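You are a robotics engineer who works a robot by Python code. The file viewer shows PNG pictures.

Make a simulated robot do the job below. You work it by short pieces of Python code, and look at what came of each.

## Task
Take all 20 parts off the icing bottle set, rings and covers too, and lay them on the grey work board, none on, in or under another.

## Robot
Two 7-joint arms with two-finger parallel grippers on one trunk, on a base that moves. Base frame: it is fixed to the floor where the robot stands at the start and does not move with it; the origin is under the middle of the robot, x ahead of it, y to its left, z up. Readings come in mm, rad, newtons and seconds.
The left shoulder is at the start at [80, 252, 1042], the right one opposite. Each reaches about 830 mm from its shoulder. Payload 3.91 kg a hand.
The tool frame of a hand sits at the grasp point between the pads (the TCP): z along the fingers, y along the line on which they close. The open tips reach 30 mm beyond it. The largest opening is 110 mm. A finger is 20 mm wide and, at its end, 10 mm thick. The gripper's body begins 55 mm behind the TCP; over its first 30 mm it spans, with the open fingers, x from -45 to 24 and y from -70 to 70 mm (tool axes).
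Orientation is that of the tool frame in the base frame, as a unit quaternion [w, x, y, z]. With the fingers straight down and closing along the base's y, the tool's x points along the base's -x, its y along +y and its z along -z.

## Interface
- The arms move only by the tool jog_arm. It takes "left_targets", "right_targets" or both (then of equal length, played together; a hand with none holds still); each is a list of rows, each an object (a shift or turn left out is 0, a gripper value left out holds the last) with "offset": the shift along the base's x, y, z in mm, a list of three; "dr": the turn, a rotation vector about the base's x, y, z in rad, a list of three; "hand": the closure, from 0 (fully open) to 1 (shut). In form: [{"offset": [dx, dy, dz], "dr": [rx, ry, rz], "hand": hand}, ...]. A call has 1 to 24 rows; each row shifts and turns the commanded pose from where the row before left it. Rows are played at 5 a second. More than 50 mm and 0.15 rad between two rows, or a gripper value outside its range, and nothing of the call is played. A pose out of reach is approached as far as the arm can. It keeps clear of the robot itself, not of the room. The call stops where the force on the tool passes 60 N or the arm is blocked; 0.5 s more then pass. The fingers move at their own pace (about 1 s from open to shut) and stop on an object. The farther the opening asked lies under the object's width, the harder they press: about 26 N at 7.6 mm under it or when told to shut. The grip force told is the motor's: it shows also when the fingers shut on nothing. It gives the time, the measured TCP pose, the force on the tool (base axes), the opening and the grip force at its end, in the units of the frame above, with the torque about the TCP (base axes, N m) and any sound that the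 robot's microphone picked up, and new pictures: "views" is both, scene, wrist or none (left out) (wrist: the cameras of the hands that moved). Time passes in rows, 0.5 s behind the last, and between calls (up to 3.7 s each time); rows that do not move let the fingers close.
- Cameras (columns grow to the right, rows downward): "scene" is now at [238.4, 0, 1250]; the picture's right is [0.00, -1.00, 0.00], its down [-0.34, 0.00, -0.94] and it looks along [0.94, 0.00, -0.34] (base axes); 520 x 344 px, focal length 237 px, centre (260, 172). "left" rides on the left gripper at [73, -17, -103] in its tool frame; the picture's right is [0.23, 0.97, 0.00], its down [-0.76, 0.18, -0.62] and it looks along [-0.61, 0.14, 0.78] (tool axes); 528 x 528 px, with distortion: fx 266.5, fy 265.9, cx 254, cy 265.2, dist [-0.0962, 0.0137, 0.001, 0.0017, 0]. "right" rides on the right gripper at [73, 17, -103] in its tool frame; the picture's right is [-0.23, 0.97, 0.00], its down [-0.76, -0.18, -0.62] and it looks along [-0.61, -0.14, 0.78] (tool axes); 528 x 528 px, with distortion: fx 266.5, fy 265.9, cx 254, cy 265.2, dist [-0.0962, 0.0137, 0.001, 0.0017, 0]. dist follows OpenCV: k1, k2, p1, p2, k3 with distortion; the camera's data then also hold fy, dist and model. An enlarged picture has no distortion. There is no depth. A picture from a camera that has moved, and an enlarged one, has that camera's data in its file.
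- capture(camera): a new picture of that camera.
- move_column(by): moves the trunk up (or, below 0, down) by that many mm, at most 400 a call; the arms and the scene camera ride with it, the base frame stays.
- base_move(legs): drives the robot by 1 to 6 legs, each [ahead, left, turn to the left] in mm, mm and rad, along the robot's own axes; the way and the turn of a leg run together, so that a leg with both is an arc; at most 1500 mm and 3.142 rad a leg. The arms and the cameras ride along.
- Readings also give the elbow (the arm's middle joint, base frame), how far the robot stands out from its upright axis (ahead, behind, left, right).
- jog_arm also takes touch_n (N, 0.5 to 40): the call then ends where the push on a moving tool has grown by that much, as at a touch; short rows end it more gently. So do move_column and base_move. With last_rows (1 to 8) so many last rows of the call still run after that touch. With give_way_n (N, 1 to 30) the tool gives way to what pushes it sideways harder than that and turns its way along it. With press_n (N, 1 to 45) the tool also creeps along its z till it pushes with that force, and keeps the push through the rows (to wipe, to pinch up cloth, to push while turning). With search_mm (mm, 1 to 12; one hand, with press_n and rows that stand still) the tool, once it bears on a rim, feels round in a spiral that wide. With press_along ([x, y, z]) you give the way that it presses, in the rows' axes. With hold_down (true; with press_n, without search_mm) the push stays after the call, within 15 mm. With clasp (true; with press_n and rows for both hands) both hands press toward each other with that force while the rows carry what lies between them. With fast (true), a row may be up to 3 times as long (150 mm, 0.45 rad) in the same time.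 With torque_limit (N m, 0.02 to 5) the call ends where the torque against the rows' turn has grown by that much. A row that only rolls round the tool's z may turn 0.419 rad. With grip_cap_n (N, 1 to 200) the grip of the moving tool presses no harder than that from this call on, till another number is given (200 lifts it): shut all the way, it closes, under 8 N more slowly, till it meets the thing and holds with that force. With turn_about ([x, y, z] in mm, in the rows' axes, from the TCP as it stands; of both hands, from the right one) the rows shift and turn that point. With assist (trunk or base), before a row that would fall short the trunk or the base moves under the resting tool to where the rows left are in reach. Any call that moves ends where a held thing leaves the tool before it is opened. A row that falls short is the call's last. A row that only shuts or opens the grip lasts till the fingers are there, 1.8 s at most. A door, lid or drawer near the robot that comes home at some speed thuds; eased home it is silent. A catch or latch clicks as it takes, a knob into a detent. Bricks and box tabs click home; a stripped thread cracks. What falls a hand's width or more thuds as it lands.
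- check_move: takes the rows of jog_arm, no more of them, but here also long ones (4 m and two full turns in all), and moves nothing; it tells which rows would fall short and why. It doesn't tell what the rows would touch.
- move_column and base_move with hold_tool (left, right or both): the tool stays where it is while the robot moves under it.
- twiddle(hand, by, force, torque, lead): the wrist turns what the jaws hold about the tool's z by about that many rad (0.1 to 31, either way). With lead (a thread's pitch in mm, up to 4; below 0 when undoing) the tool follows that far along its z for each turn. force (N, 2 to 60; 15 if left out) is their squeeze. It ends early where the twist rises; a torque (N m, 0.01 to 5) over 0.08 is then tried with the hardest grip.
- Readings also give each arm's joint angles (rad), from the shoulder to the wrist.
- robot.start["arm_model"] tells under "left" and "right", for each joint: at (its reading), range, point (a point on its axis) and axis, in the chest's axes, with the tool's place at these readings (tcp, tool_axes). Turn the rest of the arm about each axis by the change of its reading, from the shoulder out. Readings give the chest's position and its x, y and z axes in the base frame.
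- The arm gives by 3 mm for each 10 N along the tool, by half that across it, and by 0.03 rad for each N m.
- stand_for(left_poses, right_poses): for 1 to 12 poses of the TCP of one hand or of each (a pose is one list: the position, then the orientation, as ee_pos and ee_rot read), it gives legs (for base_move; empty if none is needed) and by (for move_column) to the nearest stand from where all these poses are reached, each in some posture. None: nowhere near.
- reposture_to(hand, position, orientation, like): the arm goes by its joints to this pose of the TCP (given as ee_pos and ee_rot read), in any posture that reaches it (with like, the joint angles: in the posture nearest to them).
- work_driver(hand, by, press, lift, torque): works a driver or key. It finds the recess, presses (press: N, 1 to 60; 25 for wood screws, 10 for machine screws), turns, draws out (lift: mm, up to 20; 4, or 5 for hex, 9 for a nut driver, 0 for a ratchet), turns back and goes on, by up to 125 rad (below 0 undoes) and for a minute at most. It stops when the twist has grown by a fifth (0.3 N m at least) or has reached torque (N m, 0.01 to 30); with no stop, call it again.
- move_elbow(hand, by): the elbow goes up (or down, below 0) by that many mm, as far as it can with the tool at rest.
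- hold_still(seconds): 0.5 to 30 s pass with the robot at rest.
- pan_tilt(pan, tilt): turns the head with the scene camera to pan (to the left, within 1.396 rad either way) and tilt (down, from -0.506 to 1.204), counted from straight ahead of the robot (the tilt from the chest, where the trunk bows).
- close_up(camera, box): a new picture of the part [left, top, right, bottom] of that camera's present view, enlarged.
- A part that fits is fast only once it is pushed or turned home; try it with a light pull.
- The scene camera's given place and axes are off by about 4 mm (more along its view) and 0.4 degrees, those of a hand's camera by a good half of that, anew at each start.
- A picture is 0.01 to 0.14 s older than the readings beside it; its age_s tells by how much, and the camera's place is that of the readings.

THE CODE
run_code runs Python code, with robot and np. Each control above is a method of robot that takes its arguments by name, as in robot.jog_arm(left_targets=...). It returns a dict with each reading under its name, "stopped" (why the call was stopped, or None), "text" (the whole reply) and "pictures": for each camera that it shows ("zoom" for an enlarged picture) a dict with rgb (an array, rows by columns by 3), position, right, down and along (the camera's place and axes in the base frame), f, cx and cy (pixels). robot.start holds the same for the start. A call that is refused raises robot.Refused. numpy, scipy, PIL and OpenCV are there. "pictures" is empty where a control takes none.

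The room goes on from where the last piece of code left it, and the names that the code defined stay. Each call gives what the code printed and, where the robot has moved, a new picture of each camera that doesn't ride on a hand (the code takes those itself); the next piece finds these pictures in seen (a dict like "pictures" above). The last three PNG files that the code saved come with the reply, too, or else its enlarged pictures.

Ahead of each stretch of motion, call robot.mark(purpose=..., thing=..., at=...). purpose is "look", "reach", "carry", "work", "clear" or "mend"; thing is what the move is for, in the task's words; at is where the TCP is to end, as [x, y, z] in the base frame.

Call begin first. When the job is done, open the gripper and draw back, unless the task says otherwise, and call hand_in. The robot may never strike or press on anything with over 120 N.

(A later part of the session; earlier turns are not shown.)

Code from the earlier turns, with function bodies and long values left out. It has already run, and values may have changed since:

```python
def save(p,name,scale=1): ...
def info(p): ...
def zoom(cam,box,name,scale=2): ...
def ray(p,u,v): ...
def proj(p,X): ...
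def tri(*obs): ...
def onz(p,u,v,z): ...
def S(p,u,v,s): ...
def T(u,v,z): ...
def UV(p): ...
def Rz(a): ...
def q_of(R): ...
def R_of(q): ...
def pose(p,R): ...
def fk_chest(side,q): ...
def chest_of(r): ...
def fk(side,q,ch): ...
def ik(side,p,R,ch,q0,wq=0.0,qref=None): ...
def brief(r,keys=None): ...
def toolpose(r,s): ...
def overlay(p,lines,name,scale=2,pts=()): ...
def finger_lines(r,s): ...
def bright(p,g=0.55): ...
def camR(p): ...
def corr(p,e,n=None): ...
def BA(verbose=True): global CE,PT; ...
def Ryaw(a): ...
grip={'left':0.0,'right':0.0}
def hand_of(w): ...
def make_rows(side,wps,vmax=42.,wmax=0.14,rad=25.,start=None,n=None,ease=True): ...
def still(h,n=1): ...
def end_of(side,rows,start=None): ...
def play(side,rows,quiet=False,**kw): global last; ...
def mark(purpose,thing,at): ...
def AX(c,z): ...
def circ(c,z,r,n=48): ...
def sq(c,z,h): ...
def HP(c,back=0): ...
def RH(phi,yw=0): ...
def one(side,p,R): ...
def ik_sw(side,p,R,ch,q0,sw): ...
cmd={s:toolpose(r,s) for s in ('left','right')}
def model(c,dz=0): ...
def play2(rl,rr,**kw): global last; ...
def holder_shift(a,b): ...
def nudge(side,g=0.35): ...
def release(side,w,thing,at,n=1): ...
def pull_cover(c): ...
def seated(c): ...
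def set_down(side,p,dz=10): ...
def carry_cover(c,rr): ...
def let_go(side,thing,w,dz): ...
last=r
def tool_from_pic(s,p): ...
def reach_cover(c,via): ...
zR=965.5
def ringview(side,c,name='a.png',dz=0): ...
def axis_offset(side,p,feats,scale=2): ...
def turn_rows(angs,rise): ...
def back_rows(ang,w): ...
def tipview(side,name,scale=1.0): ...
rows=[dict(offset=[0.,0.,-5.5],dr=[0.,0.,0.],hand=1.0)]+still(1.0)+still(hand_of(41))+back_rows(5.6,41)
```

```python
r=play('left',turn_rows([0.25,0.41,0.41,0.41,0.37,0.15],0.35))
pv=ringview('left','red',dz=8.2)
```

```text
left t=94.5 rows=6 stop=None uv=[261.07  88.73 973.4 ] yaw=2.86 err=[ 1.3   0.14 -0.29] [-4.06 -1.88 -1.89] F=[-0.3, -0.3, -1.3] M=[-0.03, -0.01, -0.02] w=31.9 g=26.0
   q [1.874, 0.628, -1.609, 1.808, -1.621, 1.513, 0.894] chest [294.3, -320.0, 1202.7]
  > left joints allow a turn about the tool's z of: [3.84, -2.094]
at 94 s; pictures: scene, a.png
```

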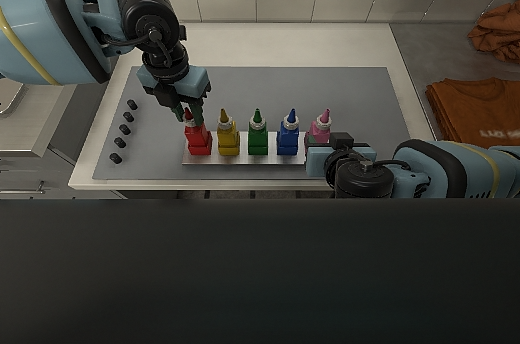

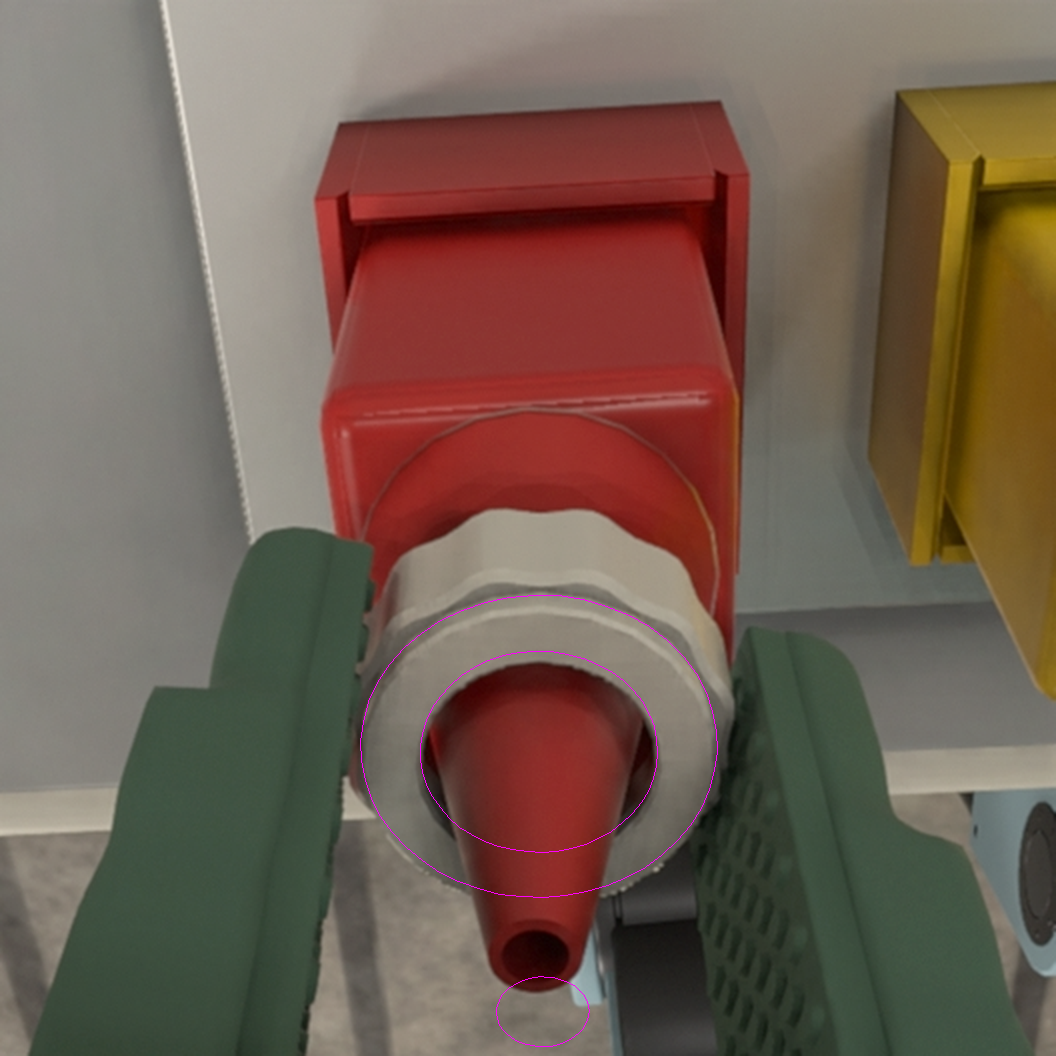

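```python
r=play('left',turn_rows([0.25,0.41,0.41,0.41,0.37,0.15],0.35))
pv=ringview('left','red',dz=8.9)
sN=zoom('scene',[150,85,260,158],'b.png',2)
```

```text
left t=96.0 rows=6 stop=None uv=[262.55  88.9  974.8 ] yaw=-1.43 err=[ 1.8  -1.26  0.41] [-3.82  5.04 -2.07] F=[-0.4, -0.3, -1.9] M=[-0.08, 0.06, -0.03] w=31.9 g=26.2
   q [1.829, 0.625, -1.553, 1.799, -1.644, 1.552, 2.883] chest [293.7, -319.2, 1205.5]
  > left joints allow a turn about the tool's z of: [5.76, 0.0]
at 96 s; pictures: scene, a.png, b.png
```

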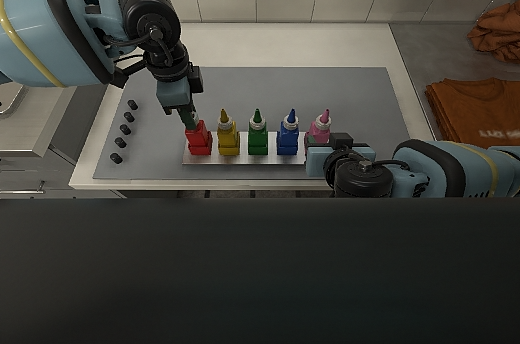

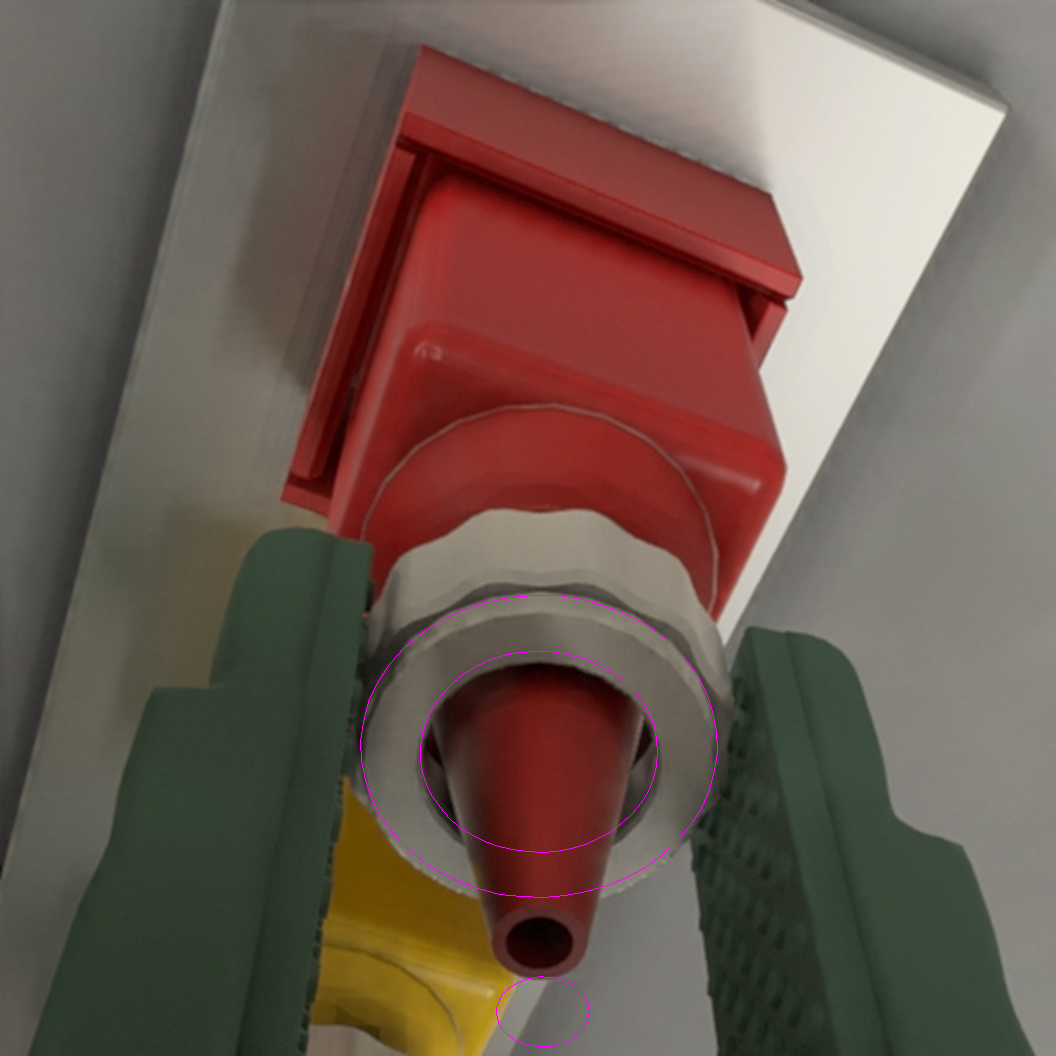

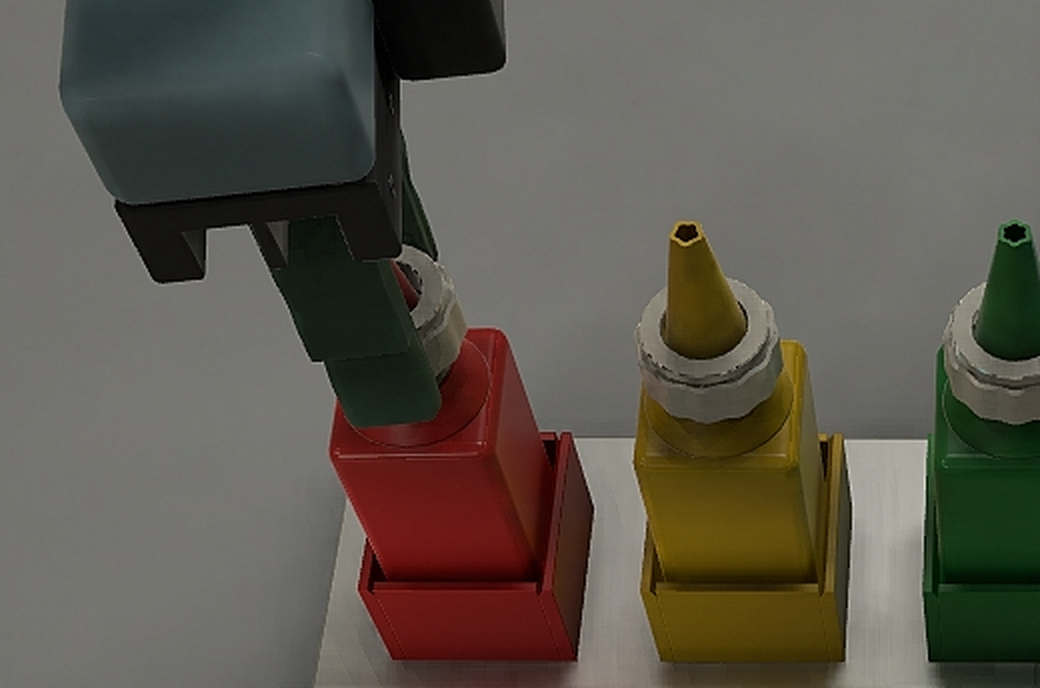

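```python
mark('work','red ring',AX('red',zR+10))
rows=[dict(offset=[0.,0.,-3.3],dr=[0.,0.,0.],hand=1.0)]+still(1.0)+still(hand_of(41))+back_rows(5.6,41)
r=play('left',rows)
pv=ringview('left','red',dz=cmd['left'][0][2]-zR,name='b.png')
r=play('left',still(1.0)+turn_rows([0.2,0.38,0.41,0.41,0.41,0.2],2.0))
pv=ringview('left','red',dz=cmd['left'][0][2]-zR)
```

```text
left t=100.1 rows=18 stop=None uv=[260.36  89.2  971.3 ] yaw=-0.75 err=[1.6  0.94 0.21] [ 4.89  2.84 -5.41] F=[0.3, -0.1, -0.1] M=[0.02, 0.01, 0.01] w=40.9 g=0.0
   q [1.911, 0.621, -1.656, 1.803, -1.602, 1.487, -2.71] chest [294.8, -318.8, 1202.7]
  > left joints allow a turn about the tool's z of: [0.175, -5.76]
left t=102.2 rows=7 stop=None uv=[262.33  88.85 975.2 ] yaw=1.26 err=[ 1.7  -1.06  0.09] [-2.83  0.11 -6.99] F=[-0.5, -0.6, 0.4] M=[0.0, -0.01, 0.0] w=31.3 g=25.5
   q [1.904, 0.621, -1.637, 1.803, -1.6, 1.497, -0.702] chest [294.8, -318.7, 1203.1]
  > left joints allow a turn about the tool's z of: [2.269, -3.665]
at 102 s; pictures: scene, b.png, a.png
```

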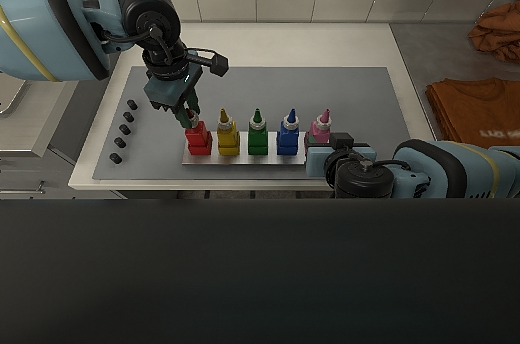

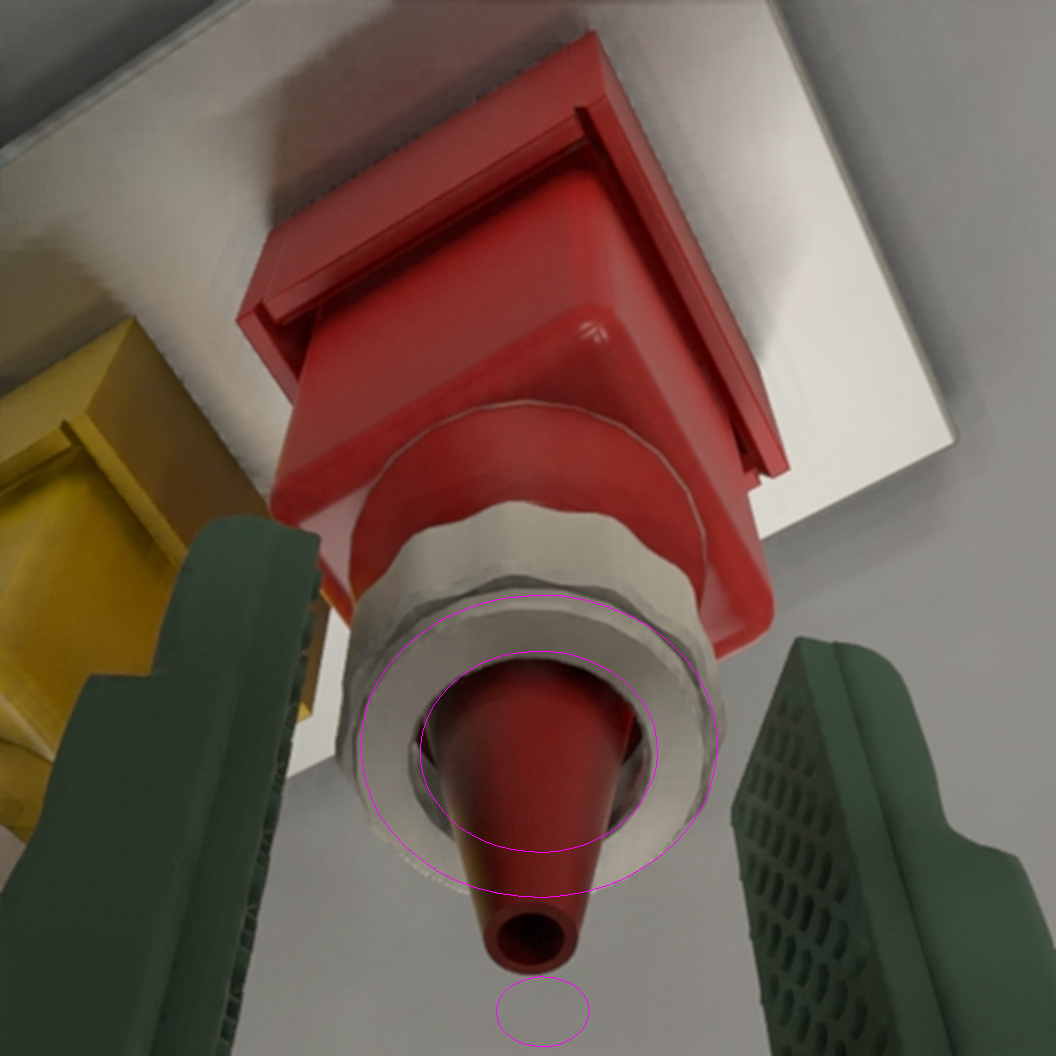

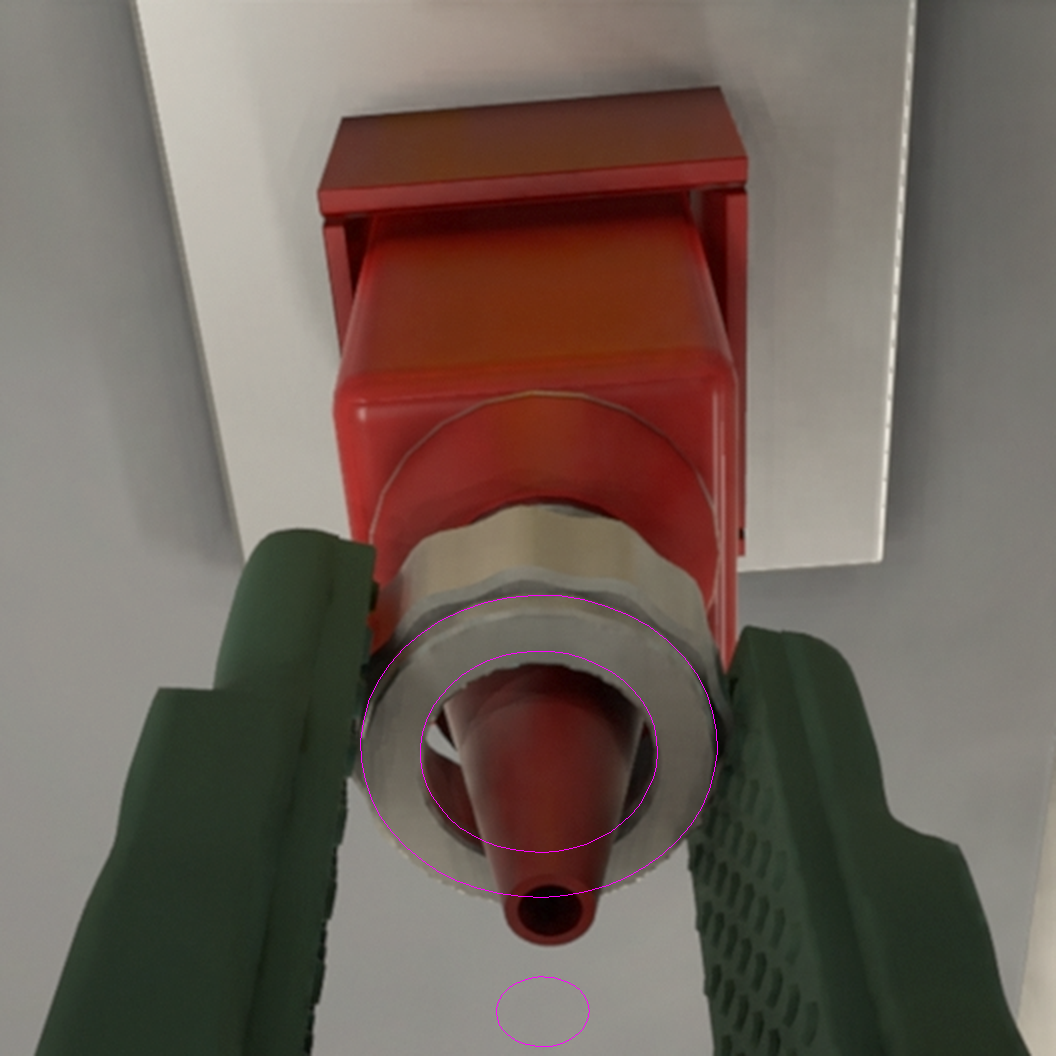

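```python
RINGP={'red':(104,205),'yellow':(104,135)}
u,v=RINGP['red']
mark('carry','red ring',T(u,v,859.7))
p0=cmd['left'][0]
rl=make_rows('left',[(p0+[0,0,58],None,None),(T(190,135,1020),Ryaw(0.8),None),(T(u,v,915),Ryaw(0.2),None),(T(u,v,866),Ryaw(0.1),None)],rad=18,vmax=42)
print(len(rl),[round(float(np.linalg.norm(w['offset']))) for w in rl])
rl=[dict(offset=[0.,0.,6.],dr=[0.,0.,0.],hand=1.0)]+make_rows('left',[(p0+[0,0,60],None,None),(T(190,135,1020),Ryaw(0.8),None),(T(u,v,915),Ryaw(0.2),None),(T(u,v,866),Ryaw(0.1),None)],rad=12,vmax=38,start=(p0+[0,0,6],cmd['left'][1]))
p=p0.copy()
for w in rl: p=p+w['offset']; print(UV(p).round(),end=' ')
```

```text
12 [21, 34, 23, 23, 24, 28, 32, 32, 32, 33, 34, 13]
[261.  87. 981.] [ 261.   87. 1001.] [ 256.   91. 1033.] [ 237.  104. 1030.] [ 217.  117. 1026.] [ 197.  130. 1021.] [ 178.  145. 1005.] [159. 160. 982.] [140. 176. 959.] [121. 191. 936.] [105. 204. 910.] [104. 205. 878.] [104. 205. 866.]
at 102 s; pictures: none, as the robot has not moved
```

```python
def vert(side,ds,h=None,dyaw=0.):
    return [dict(offset=[0.,0.,float(d)],dr=[0.,0.,float(dyaw)],hand=grip[side] if h is None else h) for d in ds]
lift=vert('left',(6,16,18,11))
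rl=lift+make_rows('left',[(T(190,135,1022),Ryaw(0.85),None),(T(u,v,915),Ryaw(0.3),None),(T(u,v,865),Ryaw(0.2),None)],rad=30,vmax=42,start=end_of('left',lift))
r=play('left',rl)
r=play('left',vert('left',[-1.5]*6),touch_n=2.5)
zoom('left',[165,130,345,310],'a.png',1.2)
sN=zoom('scene',[160,95,250,155],'b.png',2)
```

```text
left t=105.5 rows=14 stop=None uv=[103.89 205.41 867.  ] yaw=0.20 err=[0.37 0.2  2.  ] [-4.75  3.07 -0.43] F=[-0.1, 0.1, 0.0] M=[-0.02, 0.02, -0.02] w=31.3 g=25.8
   q [1.721, 0.646, -1.656, 1.155, -1.634, 1.316, -2.424] chest [294.8, -318.6, 1202.6]
  > left joints allow a turn about the tool's z of: [0.524, -5.411]
left t=107.3 rows=6 stop=stopped in row 6 (left hand): the force on the tool changed by as much as was asked; the commanded pose now lies on the row's line, as far along as the tool got uv=[102.62 205.7  857.4 ] yaw=0.20 err=[0.37 1.5  1.4 ] [-2.79  3.49 -0.43] F=[0.1, -0.4, 0.7] M=[0.0, -0.02, -0.03] w=31.3 g=25.9
   q [1.709, 0.642, -1.658, 1.141, -1.635, 1.304, -2.431] chest [294.9, -318.7, 1202.6]
  > left joints allow a turn about the tool's z of: [0.524, -5.411]
  > stopped in row 6 (left hand): the force on the tool changed by as much as was asked; the commanded pose now lies on the row's line, as far along as the tool got
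at 107 s; pictures: scene, a.png, b.png
```

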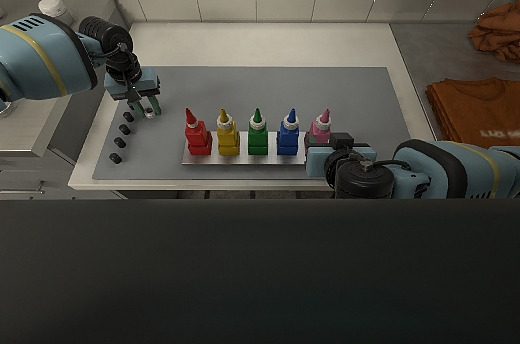

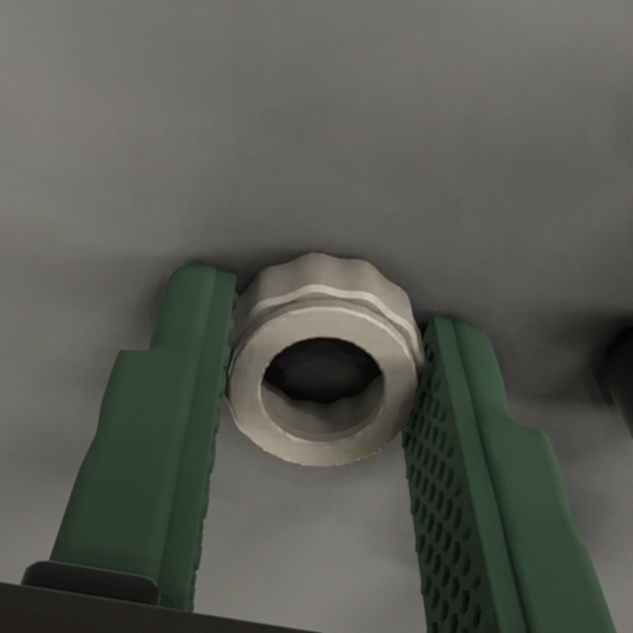

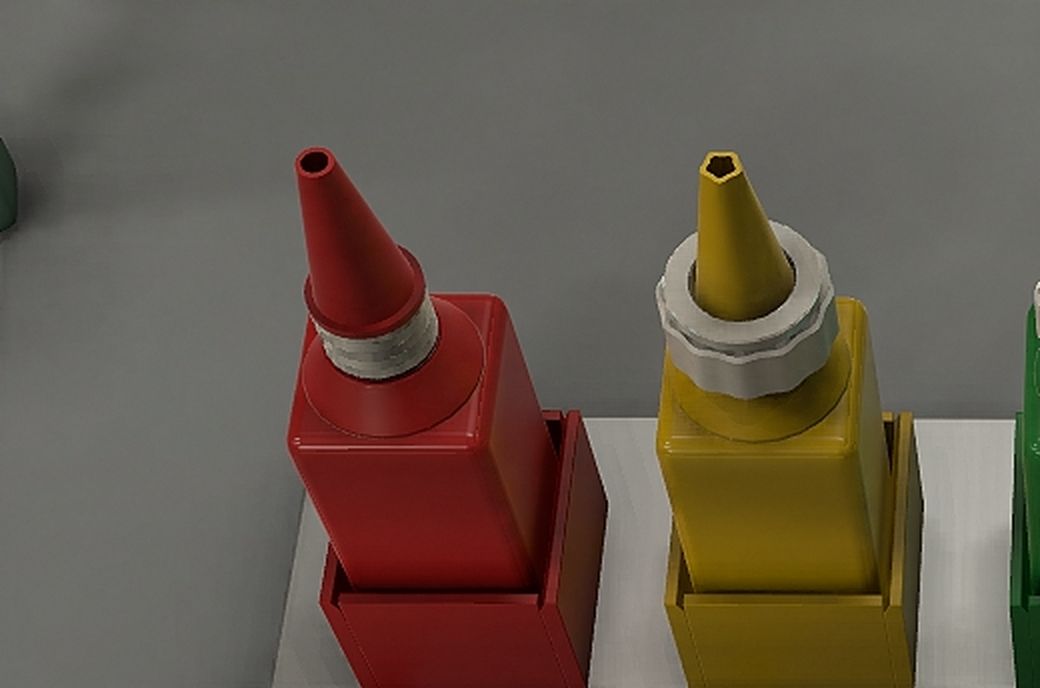

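```python
q=corr(sN,CE['scene']); c=onz(*S(q,315,162,2),980); print('tip',UV(c))
overlay(q,[circ(c,980,3.4),circ(c,945,9),circ(c,945,11),circ(c,943,11),circ(c,931,10.5)],'b.png',2)
cmd['left']=(cmd['left'][0]+[0,0,0.4],Ryaw(0.2))
r=let_go('left','red ring',44,42)
zN=977.5
mark('reach','red nozzle',AX('red',zN))
rl=make_rows('left',[(T(200,135,1032),Ryaw(0),36),(AX('red',1040),Ryaw(-0.15),34),(AX('red',zN),None,32)],rad=22,vmax=45)
r=play('left',rl)
def nozview(side,name='a.png',dz=0):
    p=robot.close_up(camera=side,box=[175,125,335,285])['pictures']['zoom']
    tp,tR=tool_from_pic(side,p); zt=cmd[side][0][2]
    M=[np.array([tp+tR.apply([r_*np.cos(a),r_*np.sin(a),zt-z]) for a in np.linspace(0,2*np.pi,49)]) for z,r_ in ((945+dz,11),(980+dz,3.3))]
    overlay(bright(corr(p,CE[side]),.85),M,name,2); return p
pv=nozview('left')
```

```text
tip [261.17  87.15 980.  ]
left t=108.6 rows=3 stop=None uv=[104.34 205.61 901.  ] yaw=0.19 err=[ 0.3 -1.7  1.2] [-4.33  1.12 -8.67] F=[0.0, 0.3, 1.6] M=[0.02, 0.02, 0.0] w=44.4 g=0.0
  > left joints allow a turn about the tool's z of: [0.524, -5.411]
left t=110.9 rows=9 stop=None uv=[261.9   86.08 980.  ] yaw=-0.15 err=[-1.1  -1.26  2.5 ] [ 4.    0.14 -3.46] F=[-0.4, 0.2, 0.3] M=[0.02, 0.01, 0.02] w=31.8 g=0.1
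   q [1.902, 0.625, -1.614, 1.817, -1.607, 1.522, -2.108] chest [295.3, -318.5, 1201.7]
  > left joints allow a turn about the tool's z of: [0.873, -5.061]
at 111 s; pictures: scene, b.png, a.png
```

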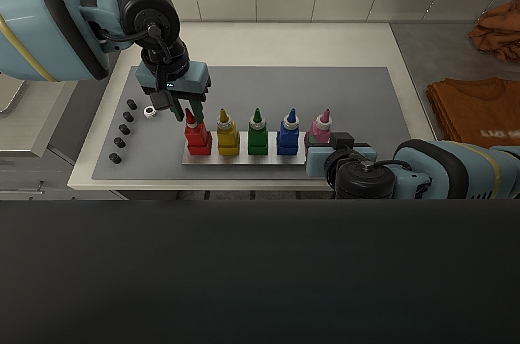

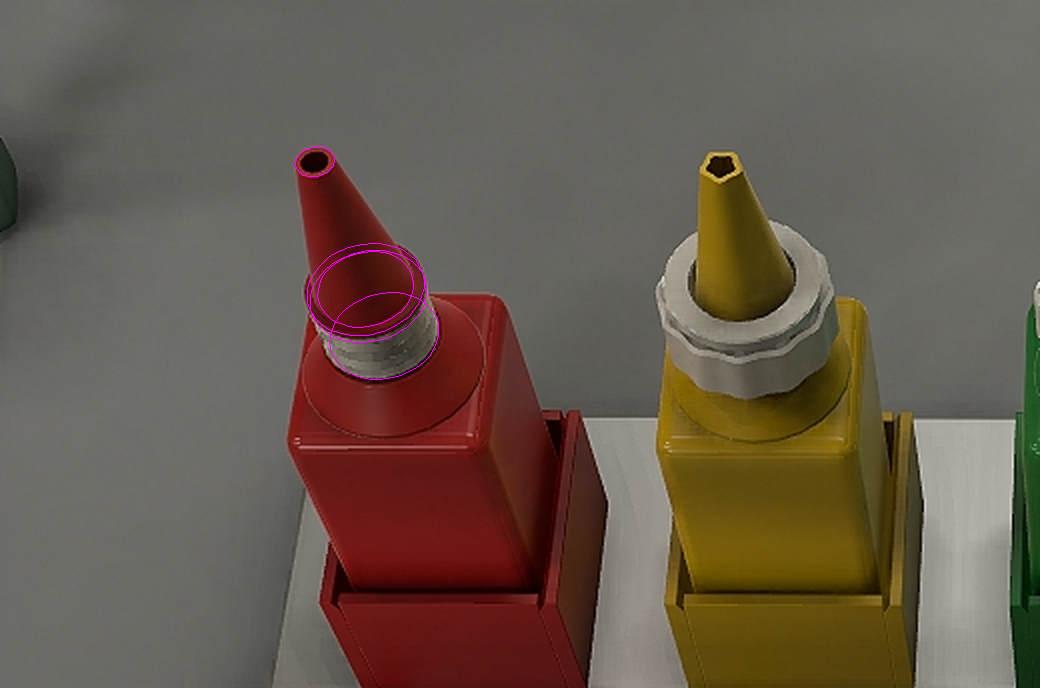

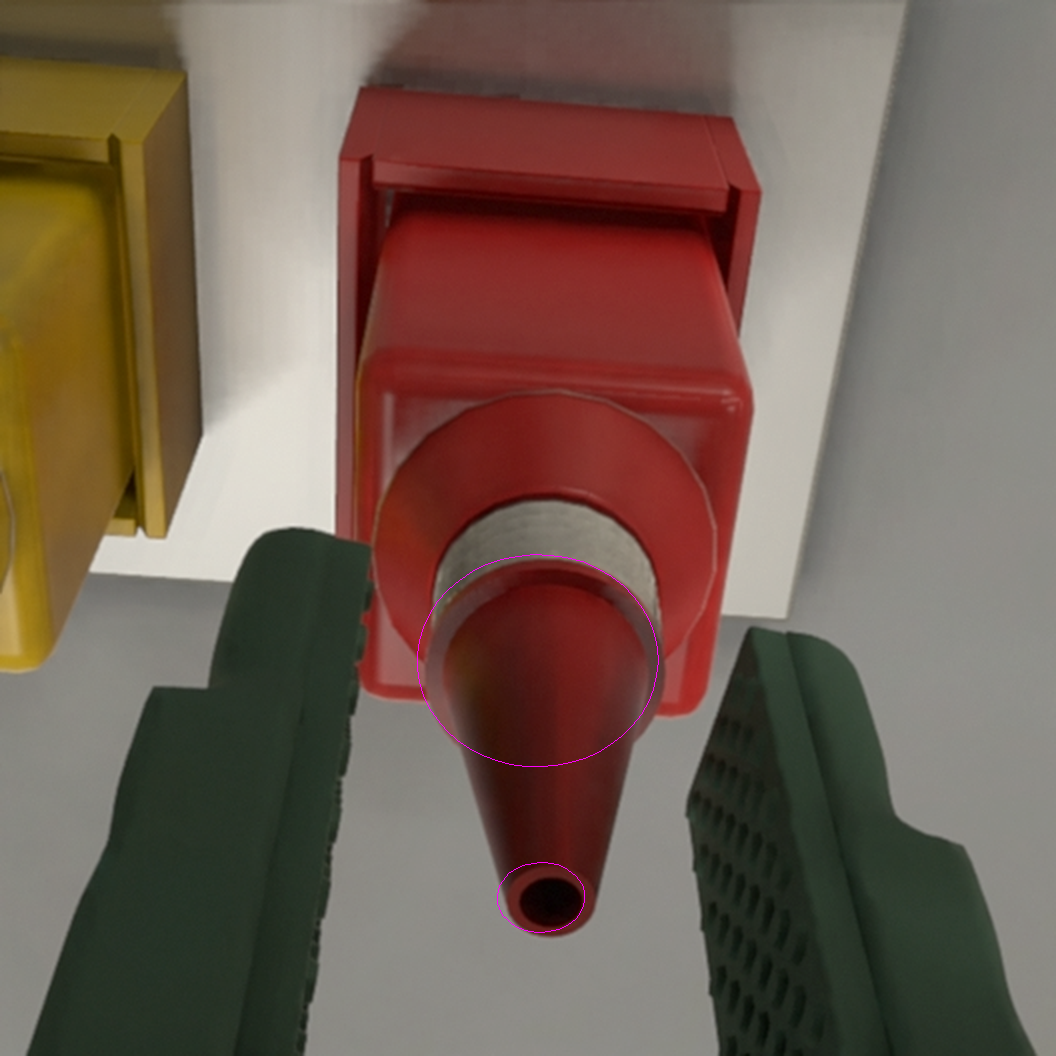

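```python
cmd['left']=(cmd['left'][0]+[0,0,1.0],cmd['left'][1])
mark('work','red nozzle',AX('red',zN+14))
r=play('left',still(1.0)+vert('left',(2,4,4,4),h=1.0))
pv=nozview('left',dz=15)
sN=zoom('scene',[160,90,250,150],'b.png',2)
```

```text
left t=112.5 rows=5 stop=None uv=[262.27  88.15 993.5 ] yaw=-0.15 err=[ 1.   -1.16  1.  ] [ 4.    0.14 -3.46] F=[-1.1, -0.8, -0.2] M=[-0.03, -0.01, -0.01] w=16.5 g=25.5
   q [1.922, 0.623, -1.599, 1.815, -1.585, 1.543, -2.11] chest [295.4, -318.3, 1201.6]
  > left joints allow a turn about the tool's z of: [0.873, -5.061]
at 112 s; pictures: scene, a.png, b.png
```

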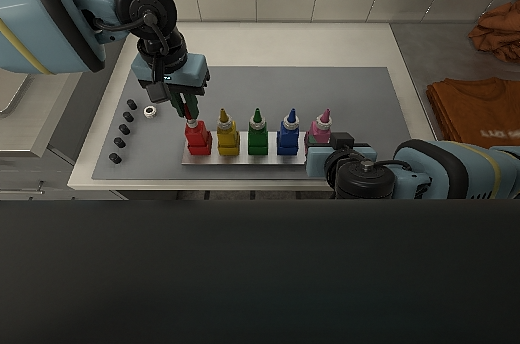

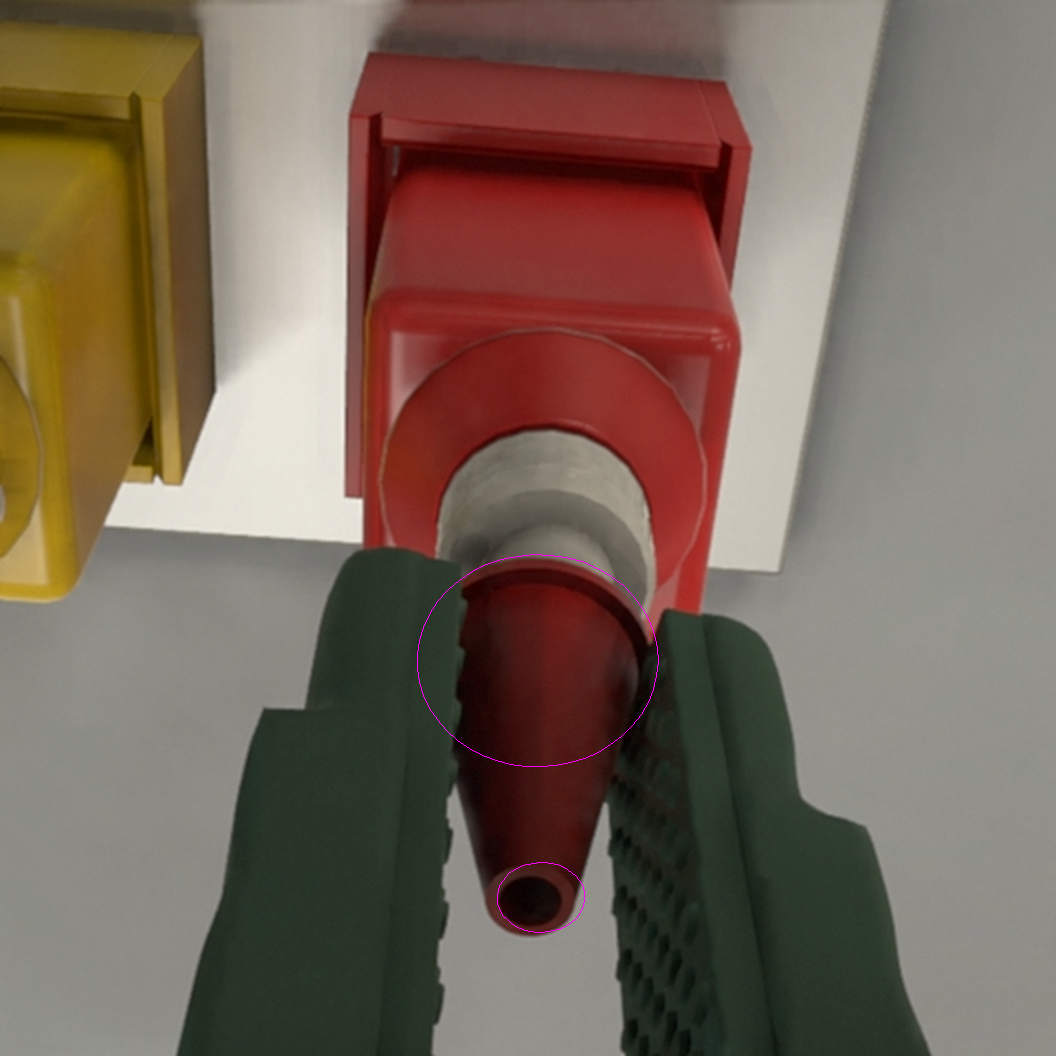

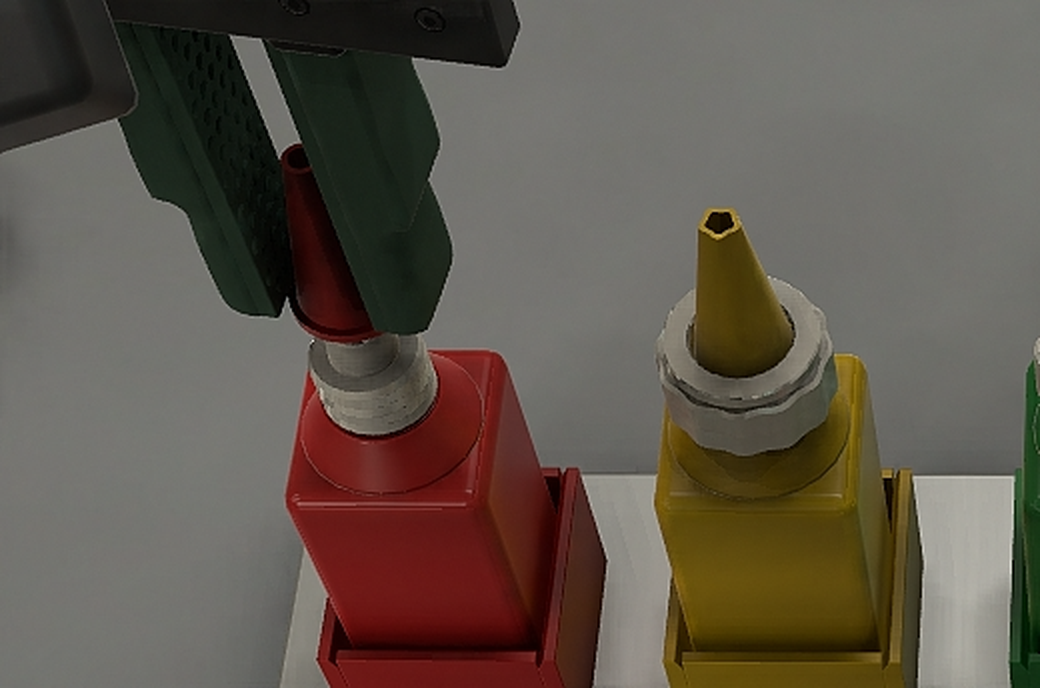

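```python
NOZP={'red':(158,205),'yellow':(158,135)}
u,v=NOZP['red']
mark('carry','red nozzle',T(u,v,862.6))
lift=vert('left',(6,9))
rl=lift+make_rows('left',[(T(205,140,1005),None,None),(T(u,v,920),Ryaw(0),None),(T(u,v,867),None,None)],rad=30,vmax=42,start=end_of('left',lift))
r=play('left',rl)
r=play('left',vert('left',[-1.5]*6),touch_n=2.0)
zoom('left',[165,130,345,310],'a.png',1.2)
sN=zoom('scene',[165,100,225,140],'b.png',2)
```

```text
left t=114.6 rows=9 stop=None uv=[159.06 204.92 865.7 ] yaw=-0.01 err=[ 0.16 -1.05 -1.3 ] [-1.33 -6.19 -9.02] F=[0.6, 0.7, -0.3] M=[0.02, -0.03, 0.02] w=16.5 g=26.2
   q [1.714, 0.569, -1.649, 1.189, -1.665, 1.325, -2.517] chest [294.5, -319.3, 1203.8]
  > left joints allow a turn about the tool's z of: [0.349, -5.585]
left t=116.0 rows=6 stop=stopped in row 5 (left hand): the force on the tool changed by as much as was asked; the commanded pose now lies on the row's line, as far along as the tool got uv=[158.88 205.48 864.2 ] yaw=-0.01 err=[ 0.66 -0.75  6.2 ] [-1.55 -4.2  -9.02] F=[0.4, -0.1, 0.5] M=[-0.03, 0.02, 0.0] w=16.5 g=26.0
   q [1.71, 0.564, -1.648, 1.18, -1.667, 1.321, -2.522] chest [294.5, -319.4, 1203.7]
  > left joints allow a turn about the tool's z of: [0.349, -5.585]
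  > stopped in row 5 (left hand): the force on the tool changed by as much as was asked; the commanded pose now lies on the row's line, as far along as the tool got
at 116 s; pictures: scene, a.png, b.png
```

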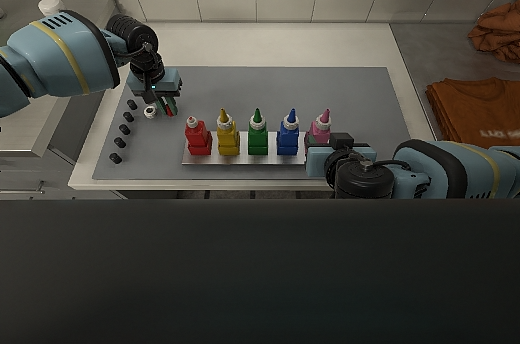

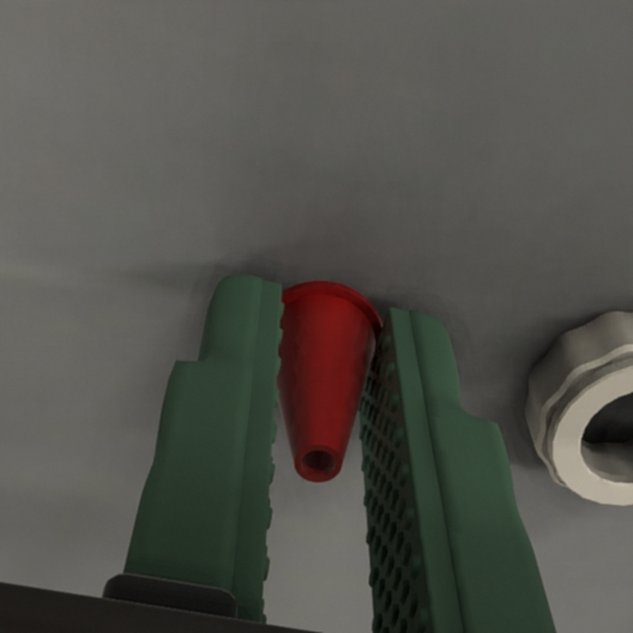

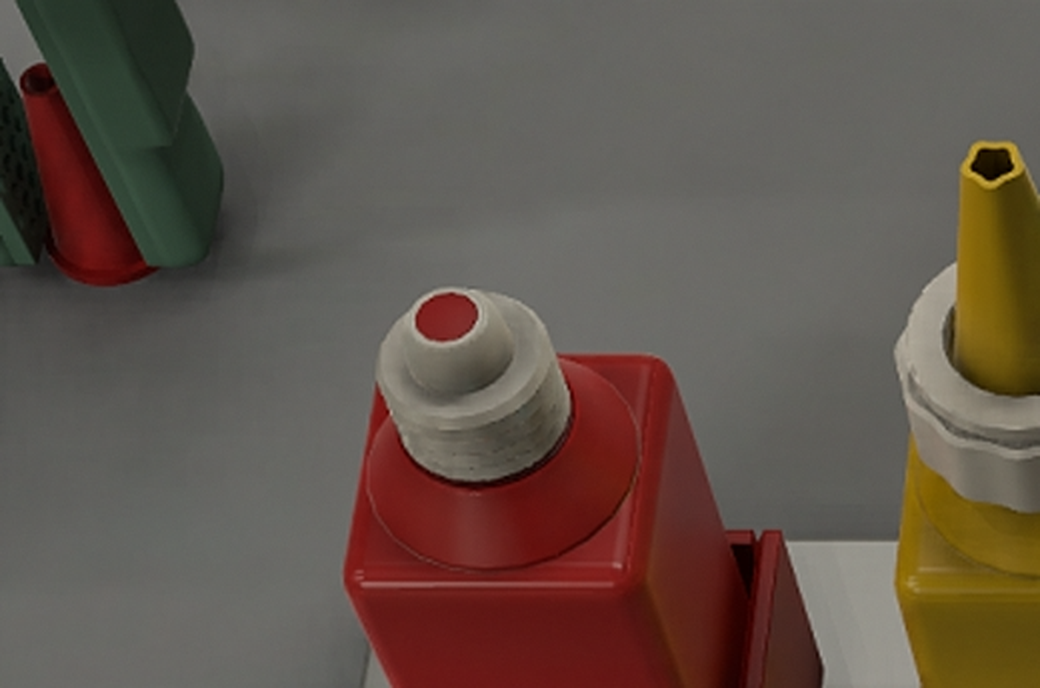

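```python
cmd['left']=(cmd['left'][0]-[0,0,0.8],Ryaw(0))
r=let_go('left','red nozzle',32,52)
ch=chest_of(last)
q,e,m,el=ik_sw('left',AX('yellow',zR),Ryaw(0),ch,np.array(last['left_joint angles']),1.45); print(q,e)
mark('reach','yellow ring',AX('yellow',zR))
y0=-1.02
rl=make_rows('left',[(T(235,150,1025),Ryaw(-0.3),46),(AX('yellow',1040),Ryaw(y0*0.85),48),(AX('yellow',zR),Ryaw(y0),45)],rad=22,vmax=45)
print(robot.check_move(left_targets=rl)['text'])
for tot in (5.85,6.1,6.4):
    print(tot,robot.check_move(left_targets=rl+[dict(offset=[0,0,0.],dr=[0,0,tot/6]) for _ in range(6)])['text'])
```

```text
left t=117.3 rows=3 stop=None uv=[158.22 206.65 915.1 ] yaw=-0.01 err=[ 1.   0.9 -0.3] [-4.2   1.55 -7.03] F=[0.5, -0.2, -0.2] M=[-0.01, 0.03, -0.06] w=32.8 g=0.1
  > left joints allow a turn about the tool's z of: [0.349, -5.411]
[ 1.76  0.43 -1.48  1.71 -1.72  1.61 -1.87] 1.3146250017255823e-12
every row is in reach
5.85 every row is in reach
6.1 every row is in reach
6.4 left hand would fall short: row 16 (row 16: joint 3, 7 at its end (1 is at the shoulder); short by 2.0 mm and 0.157 rad; another posture of the arm reaches the last pose; with assist the robot looks for a place from which the rows are in reach)
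at 117 s; pictures: scene
```

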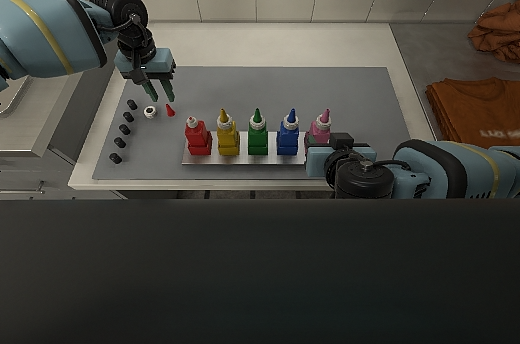

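```python
r=play('left',rl)
pv=ringview('left','yellow')
```

```text
left t=119.9 rows=10 stop=None uv=[333.49  85.13 965.2 ] yaw=-1.03 err=[-1.94 -0.95 -0.3 ] [-1.07  2.62 -7.08] F=[-0.6, 0.3, 0.1] M=[-0.01, 0.06, -0.01] w=44.6 g=0.1
   q [1.852, 0.429, -1.611, 1.714, -1.641, 1.513, -2.887] chest [294.2, -318.8, 1203.4]
  > left joints allow a turn about the tool's z of: [0.0, -5.934]
at 120 s; pictures: scene, a.png
```

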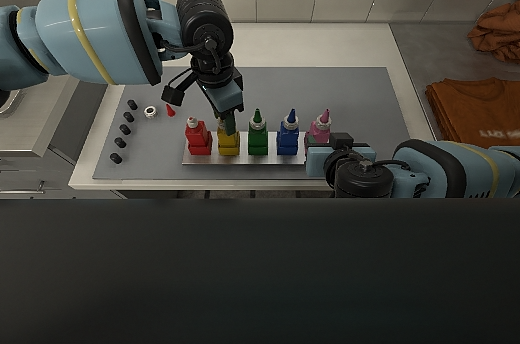

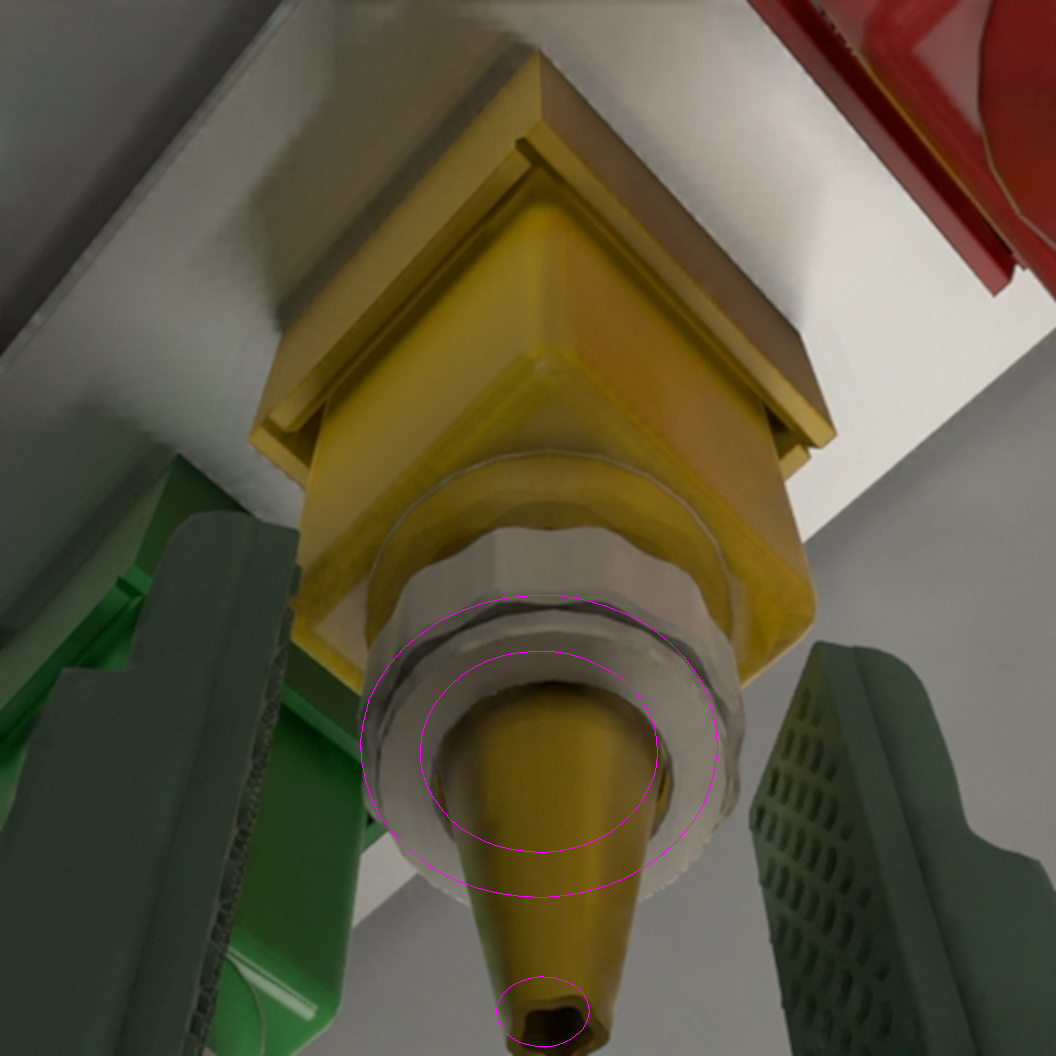

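```python
def fwd_rows(ang,rise):
    n=int(np.ceil(ang/0.415+0.85)); wt=np.ones(n); wt[0]=0.55; wt[-1]=0.6; a=wt/wt.sum()*ang
    assert a.max()<0.419,a
    return turn_rows(a,rise)
def centre_rows(side,off):
    cmd[side]=(cmd[side][0]-off,cmd[side][1])
    return [dict(offset=[float(x) for x in off],dr=[0.,0.,0.],hand=hand_of(41)),dict(offset=[0.,0.,0.01],dr=[0.,0.,0.],hand=hand_of(41))]
def ok(r):
    assert not r['stopped'],r['stopped']
    return r
off=axis_offset('left',pv,[(553,781,948.8),(558,1028,980)]); print(off)
mark('work','yellow ring',AX('yellow',zR+11))
A=5.86
ok(play('left',centre_rows('left',off)+still(1.0)+fwd_rows(A,0.40),torque_limit=0.9))
pv=ringview('left','yellow',name='b.png',dz=cmd['left'][0][2]-zR)
ok(play('left',still(hand_of(41))+back_rows(A,41)))
pv=ringview('left','yellow',dz=cmd['left'][0][2]-zR)
```

```text
tool xy [-1.85  1.66] world [ 2.48 -0.18 -0.  ]
  tool xy [-2.04  1.61] world [ 2.57 -0.36 -0.  ]
[ 2.53 -0.27  0.  ]
left t=124.2 rows=18 stop=None uv=[333.94  88.93 968.2 ] yaw=-1.45 err=[ 1.86 -0.55  0.35] [ 5.08  3.77 -3.7 ] F=[-1.7, -0.7, -0.1] M=[0.08, 0.13, 0.01] w=31.8 g=25.4
   q [1.723, 0.414, -1.428, 1.703, -1.745, 1.662, 2.957] chest [294.8, -318.9, 1201.7]
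  > left joints allow a turn about the tool's z of: [5.934, 0.0]
left t=128.1 rows=16 stop=None uv=[334.11  89.2  967.4 ] yaw=-1.03 err=[ 2.16 -0.65 -0.45] [-4.75  4.17 -8.92] F=[0.4, 0.4, 0.5] M=[0.0, 0.0, 0.01] w=41.0 g=0.0
   q [1.866, 0.426, -1.606, 1.702, -1.627, 1.517, -2.901] chest [295.2, -318.9, 1201.4]
  > left joints allow a turn about the tool's z of: [0.0, -5.934]
at 128 s; pictures: scene, b.png, a.png
```

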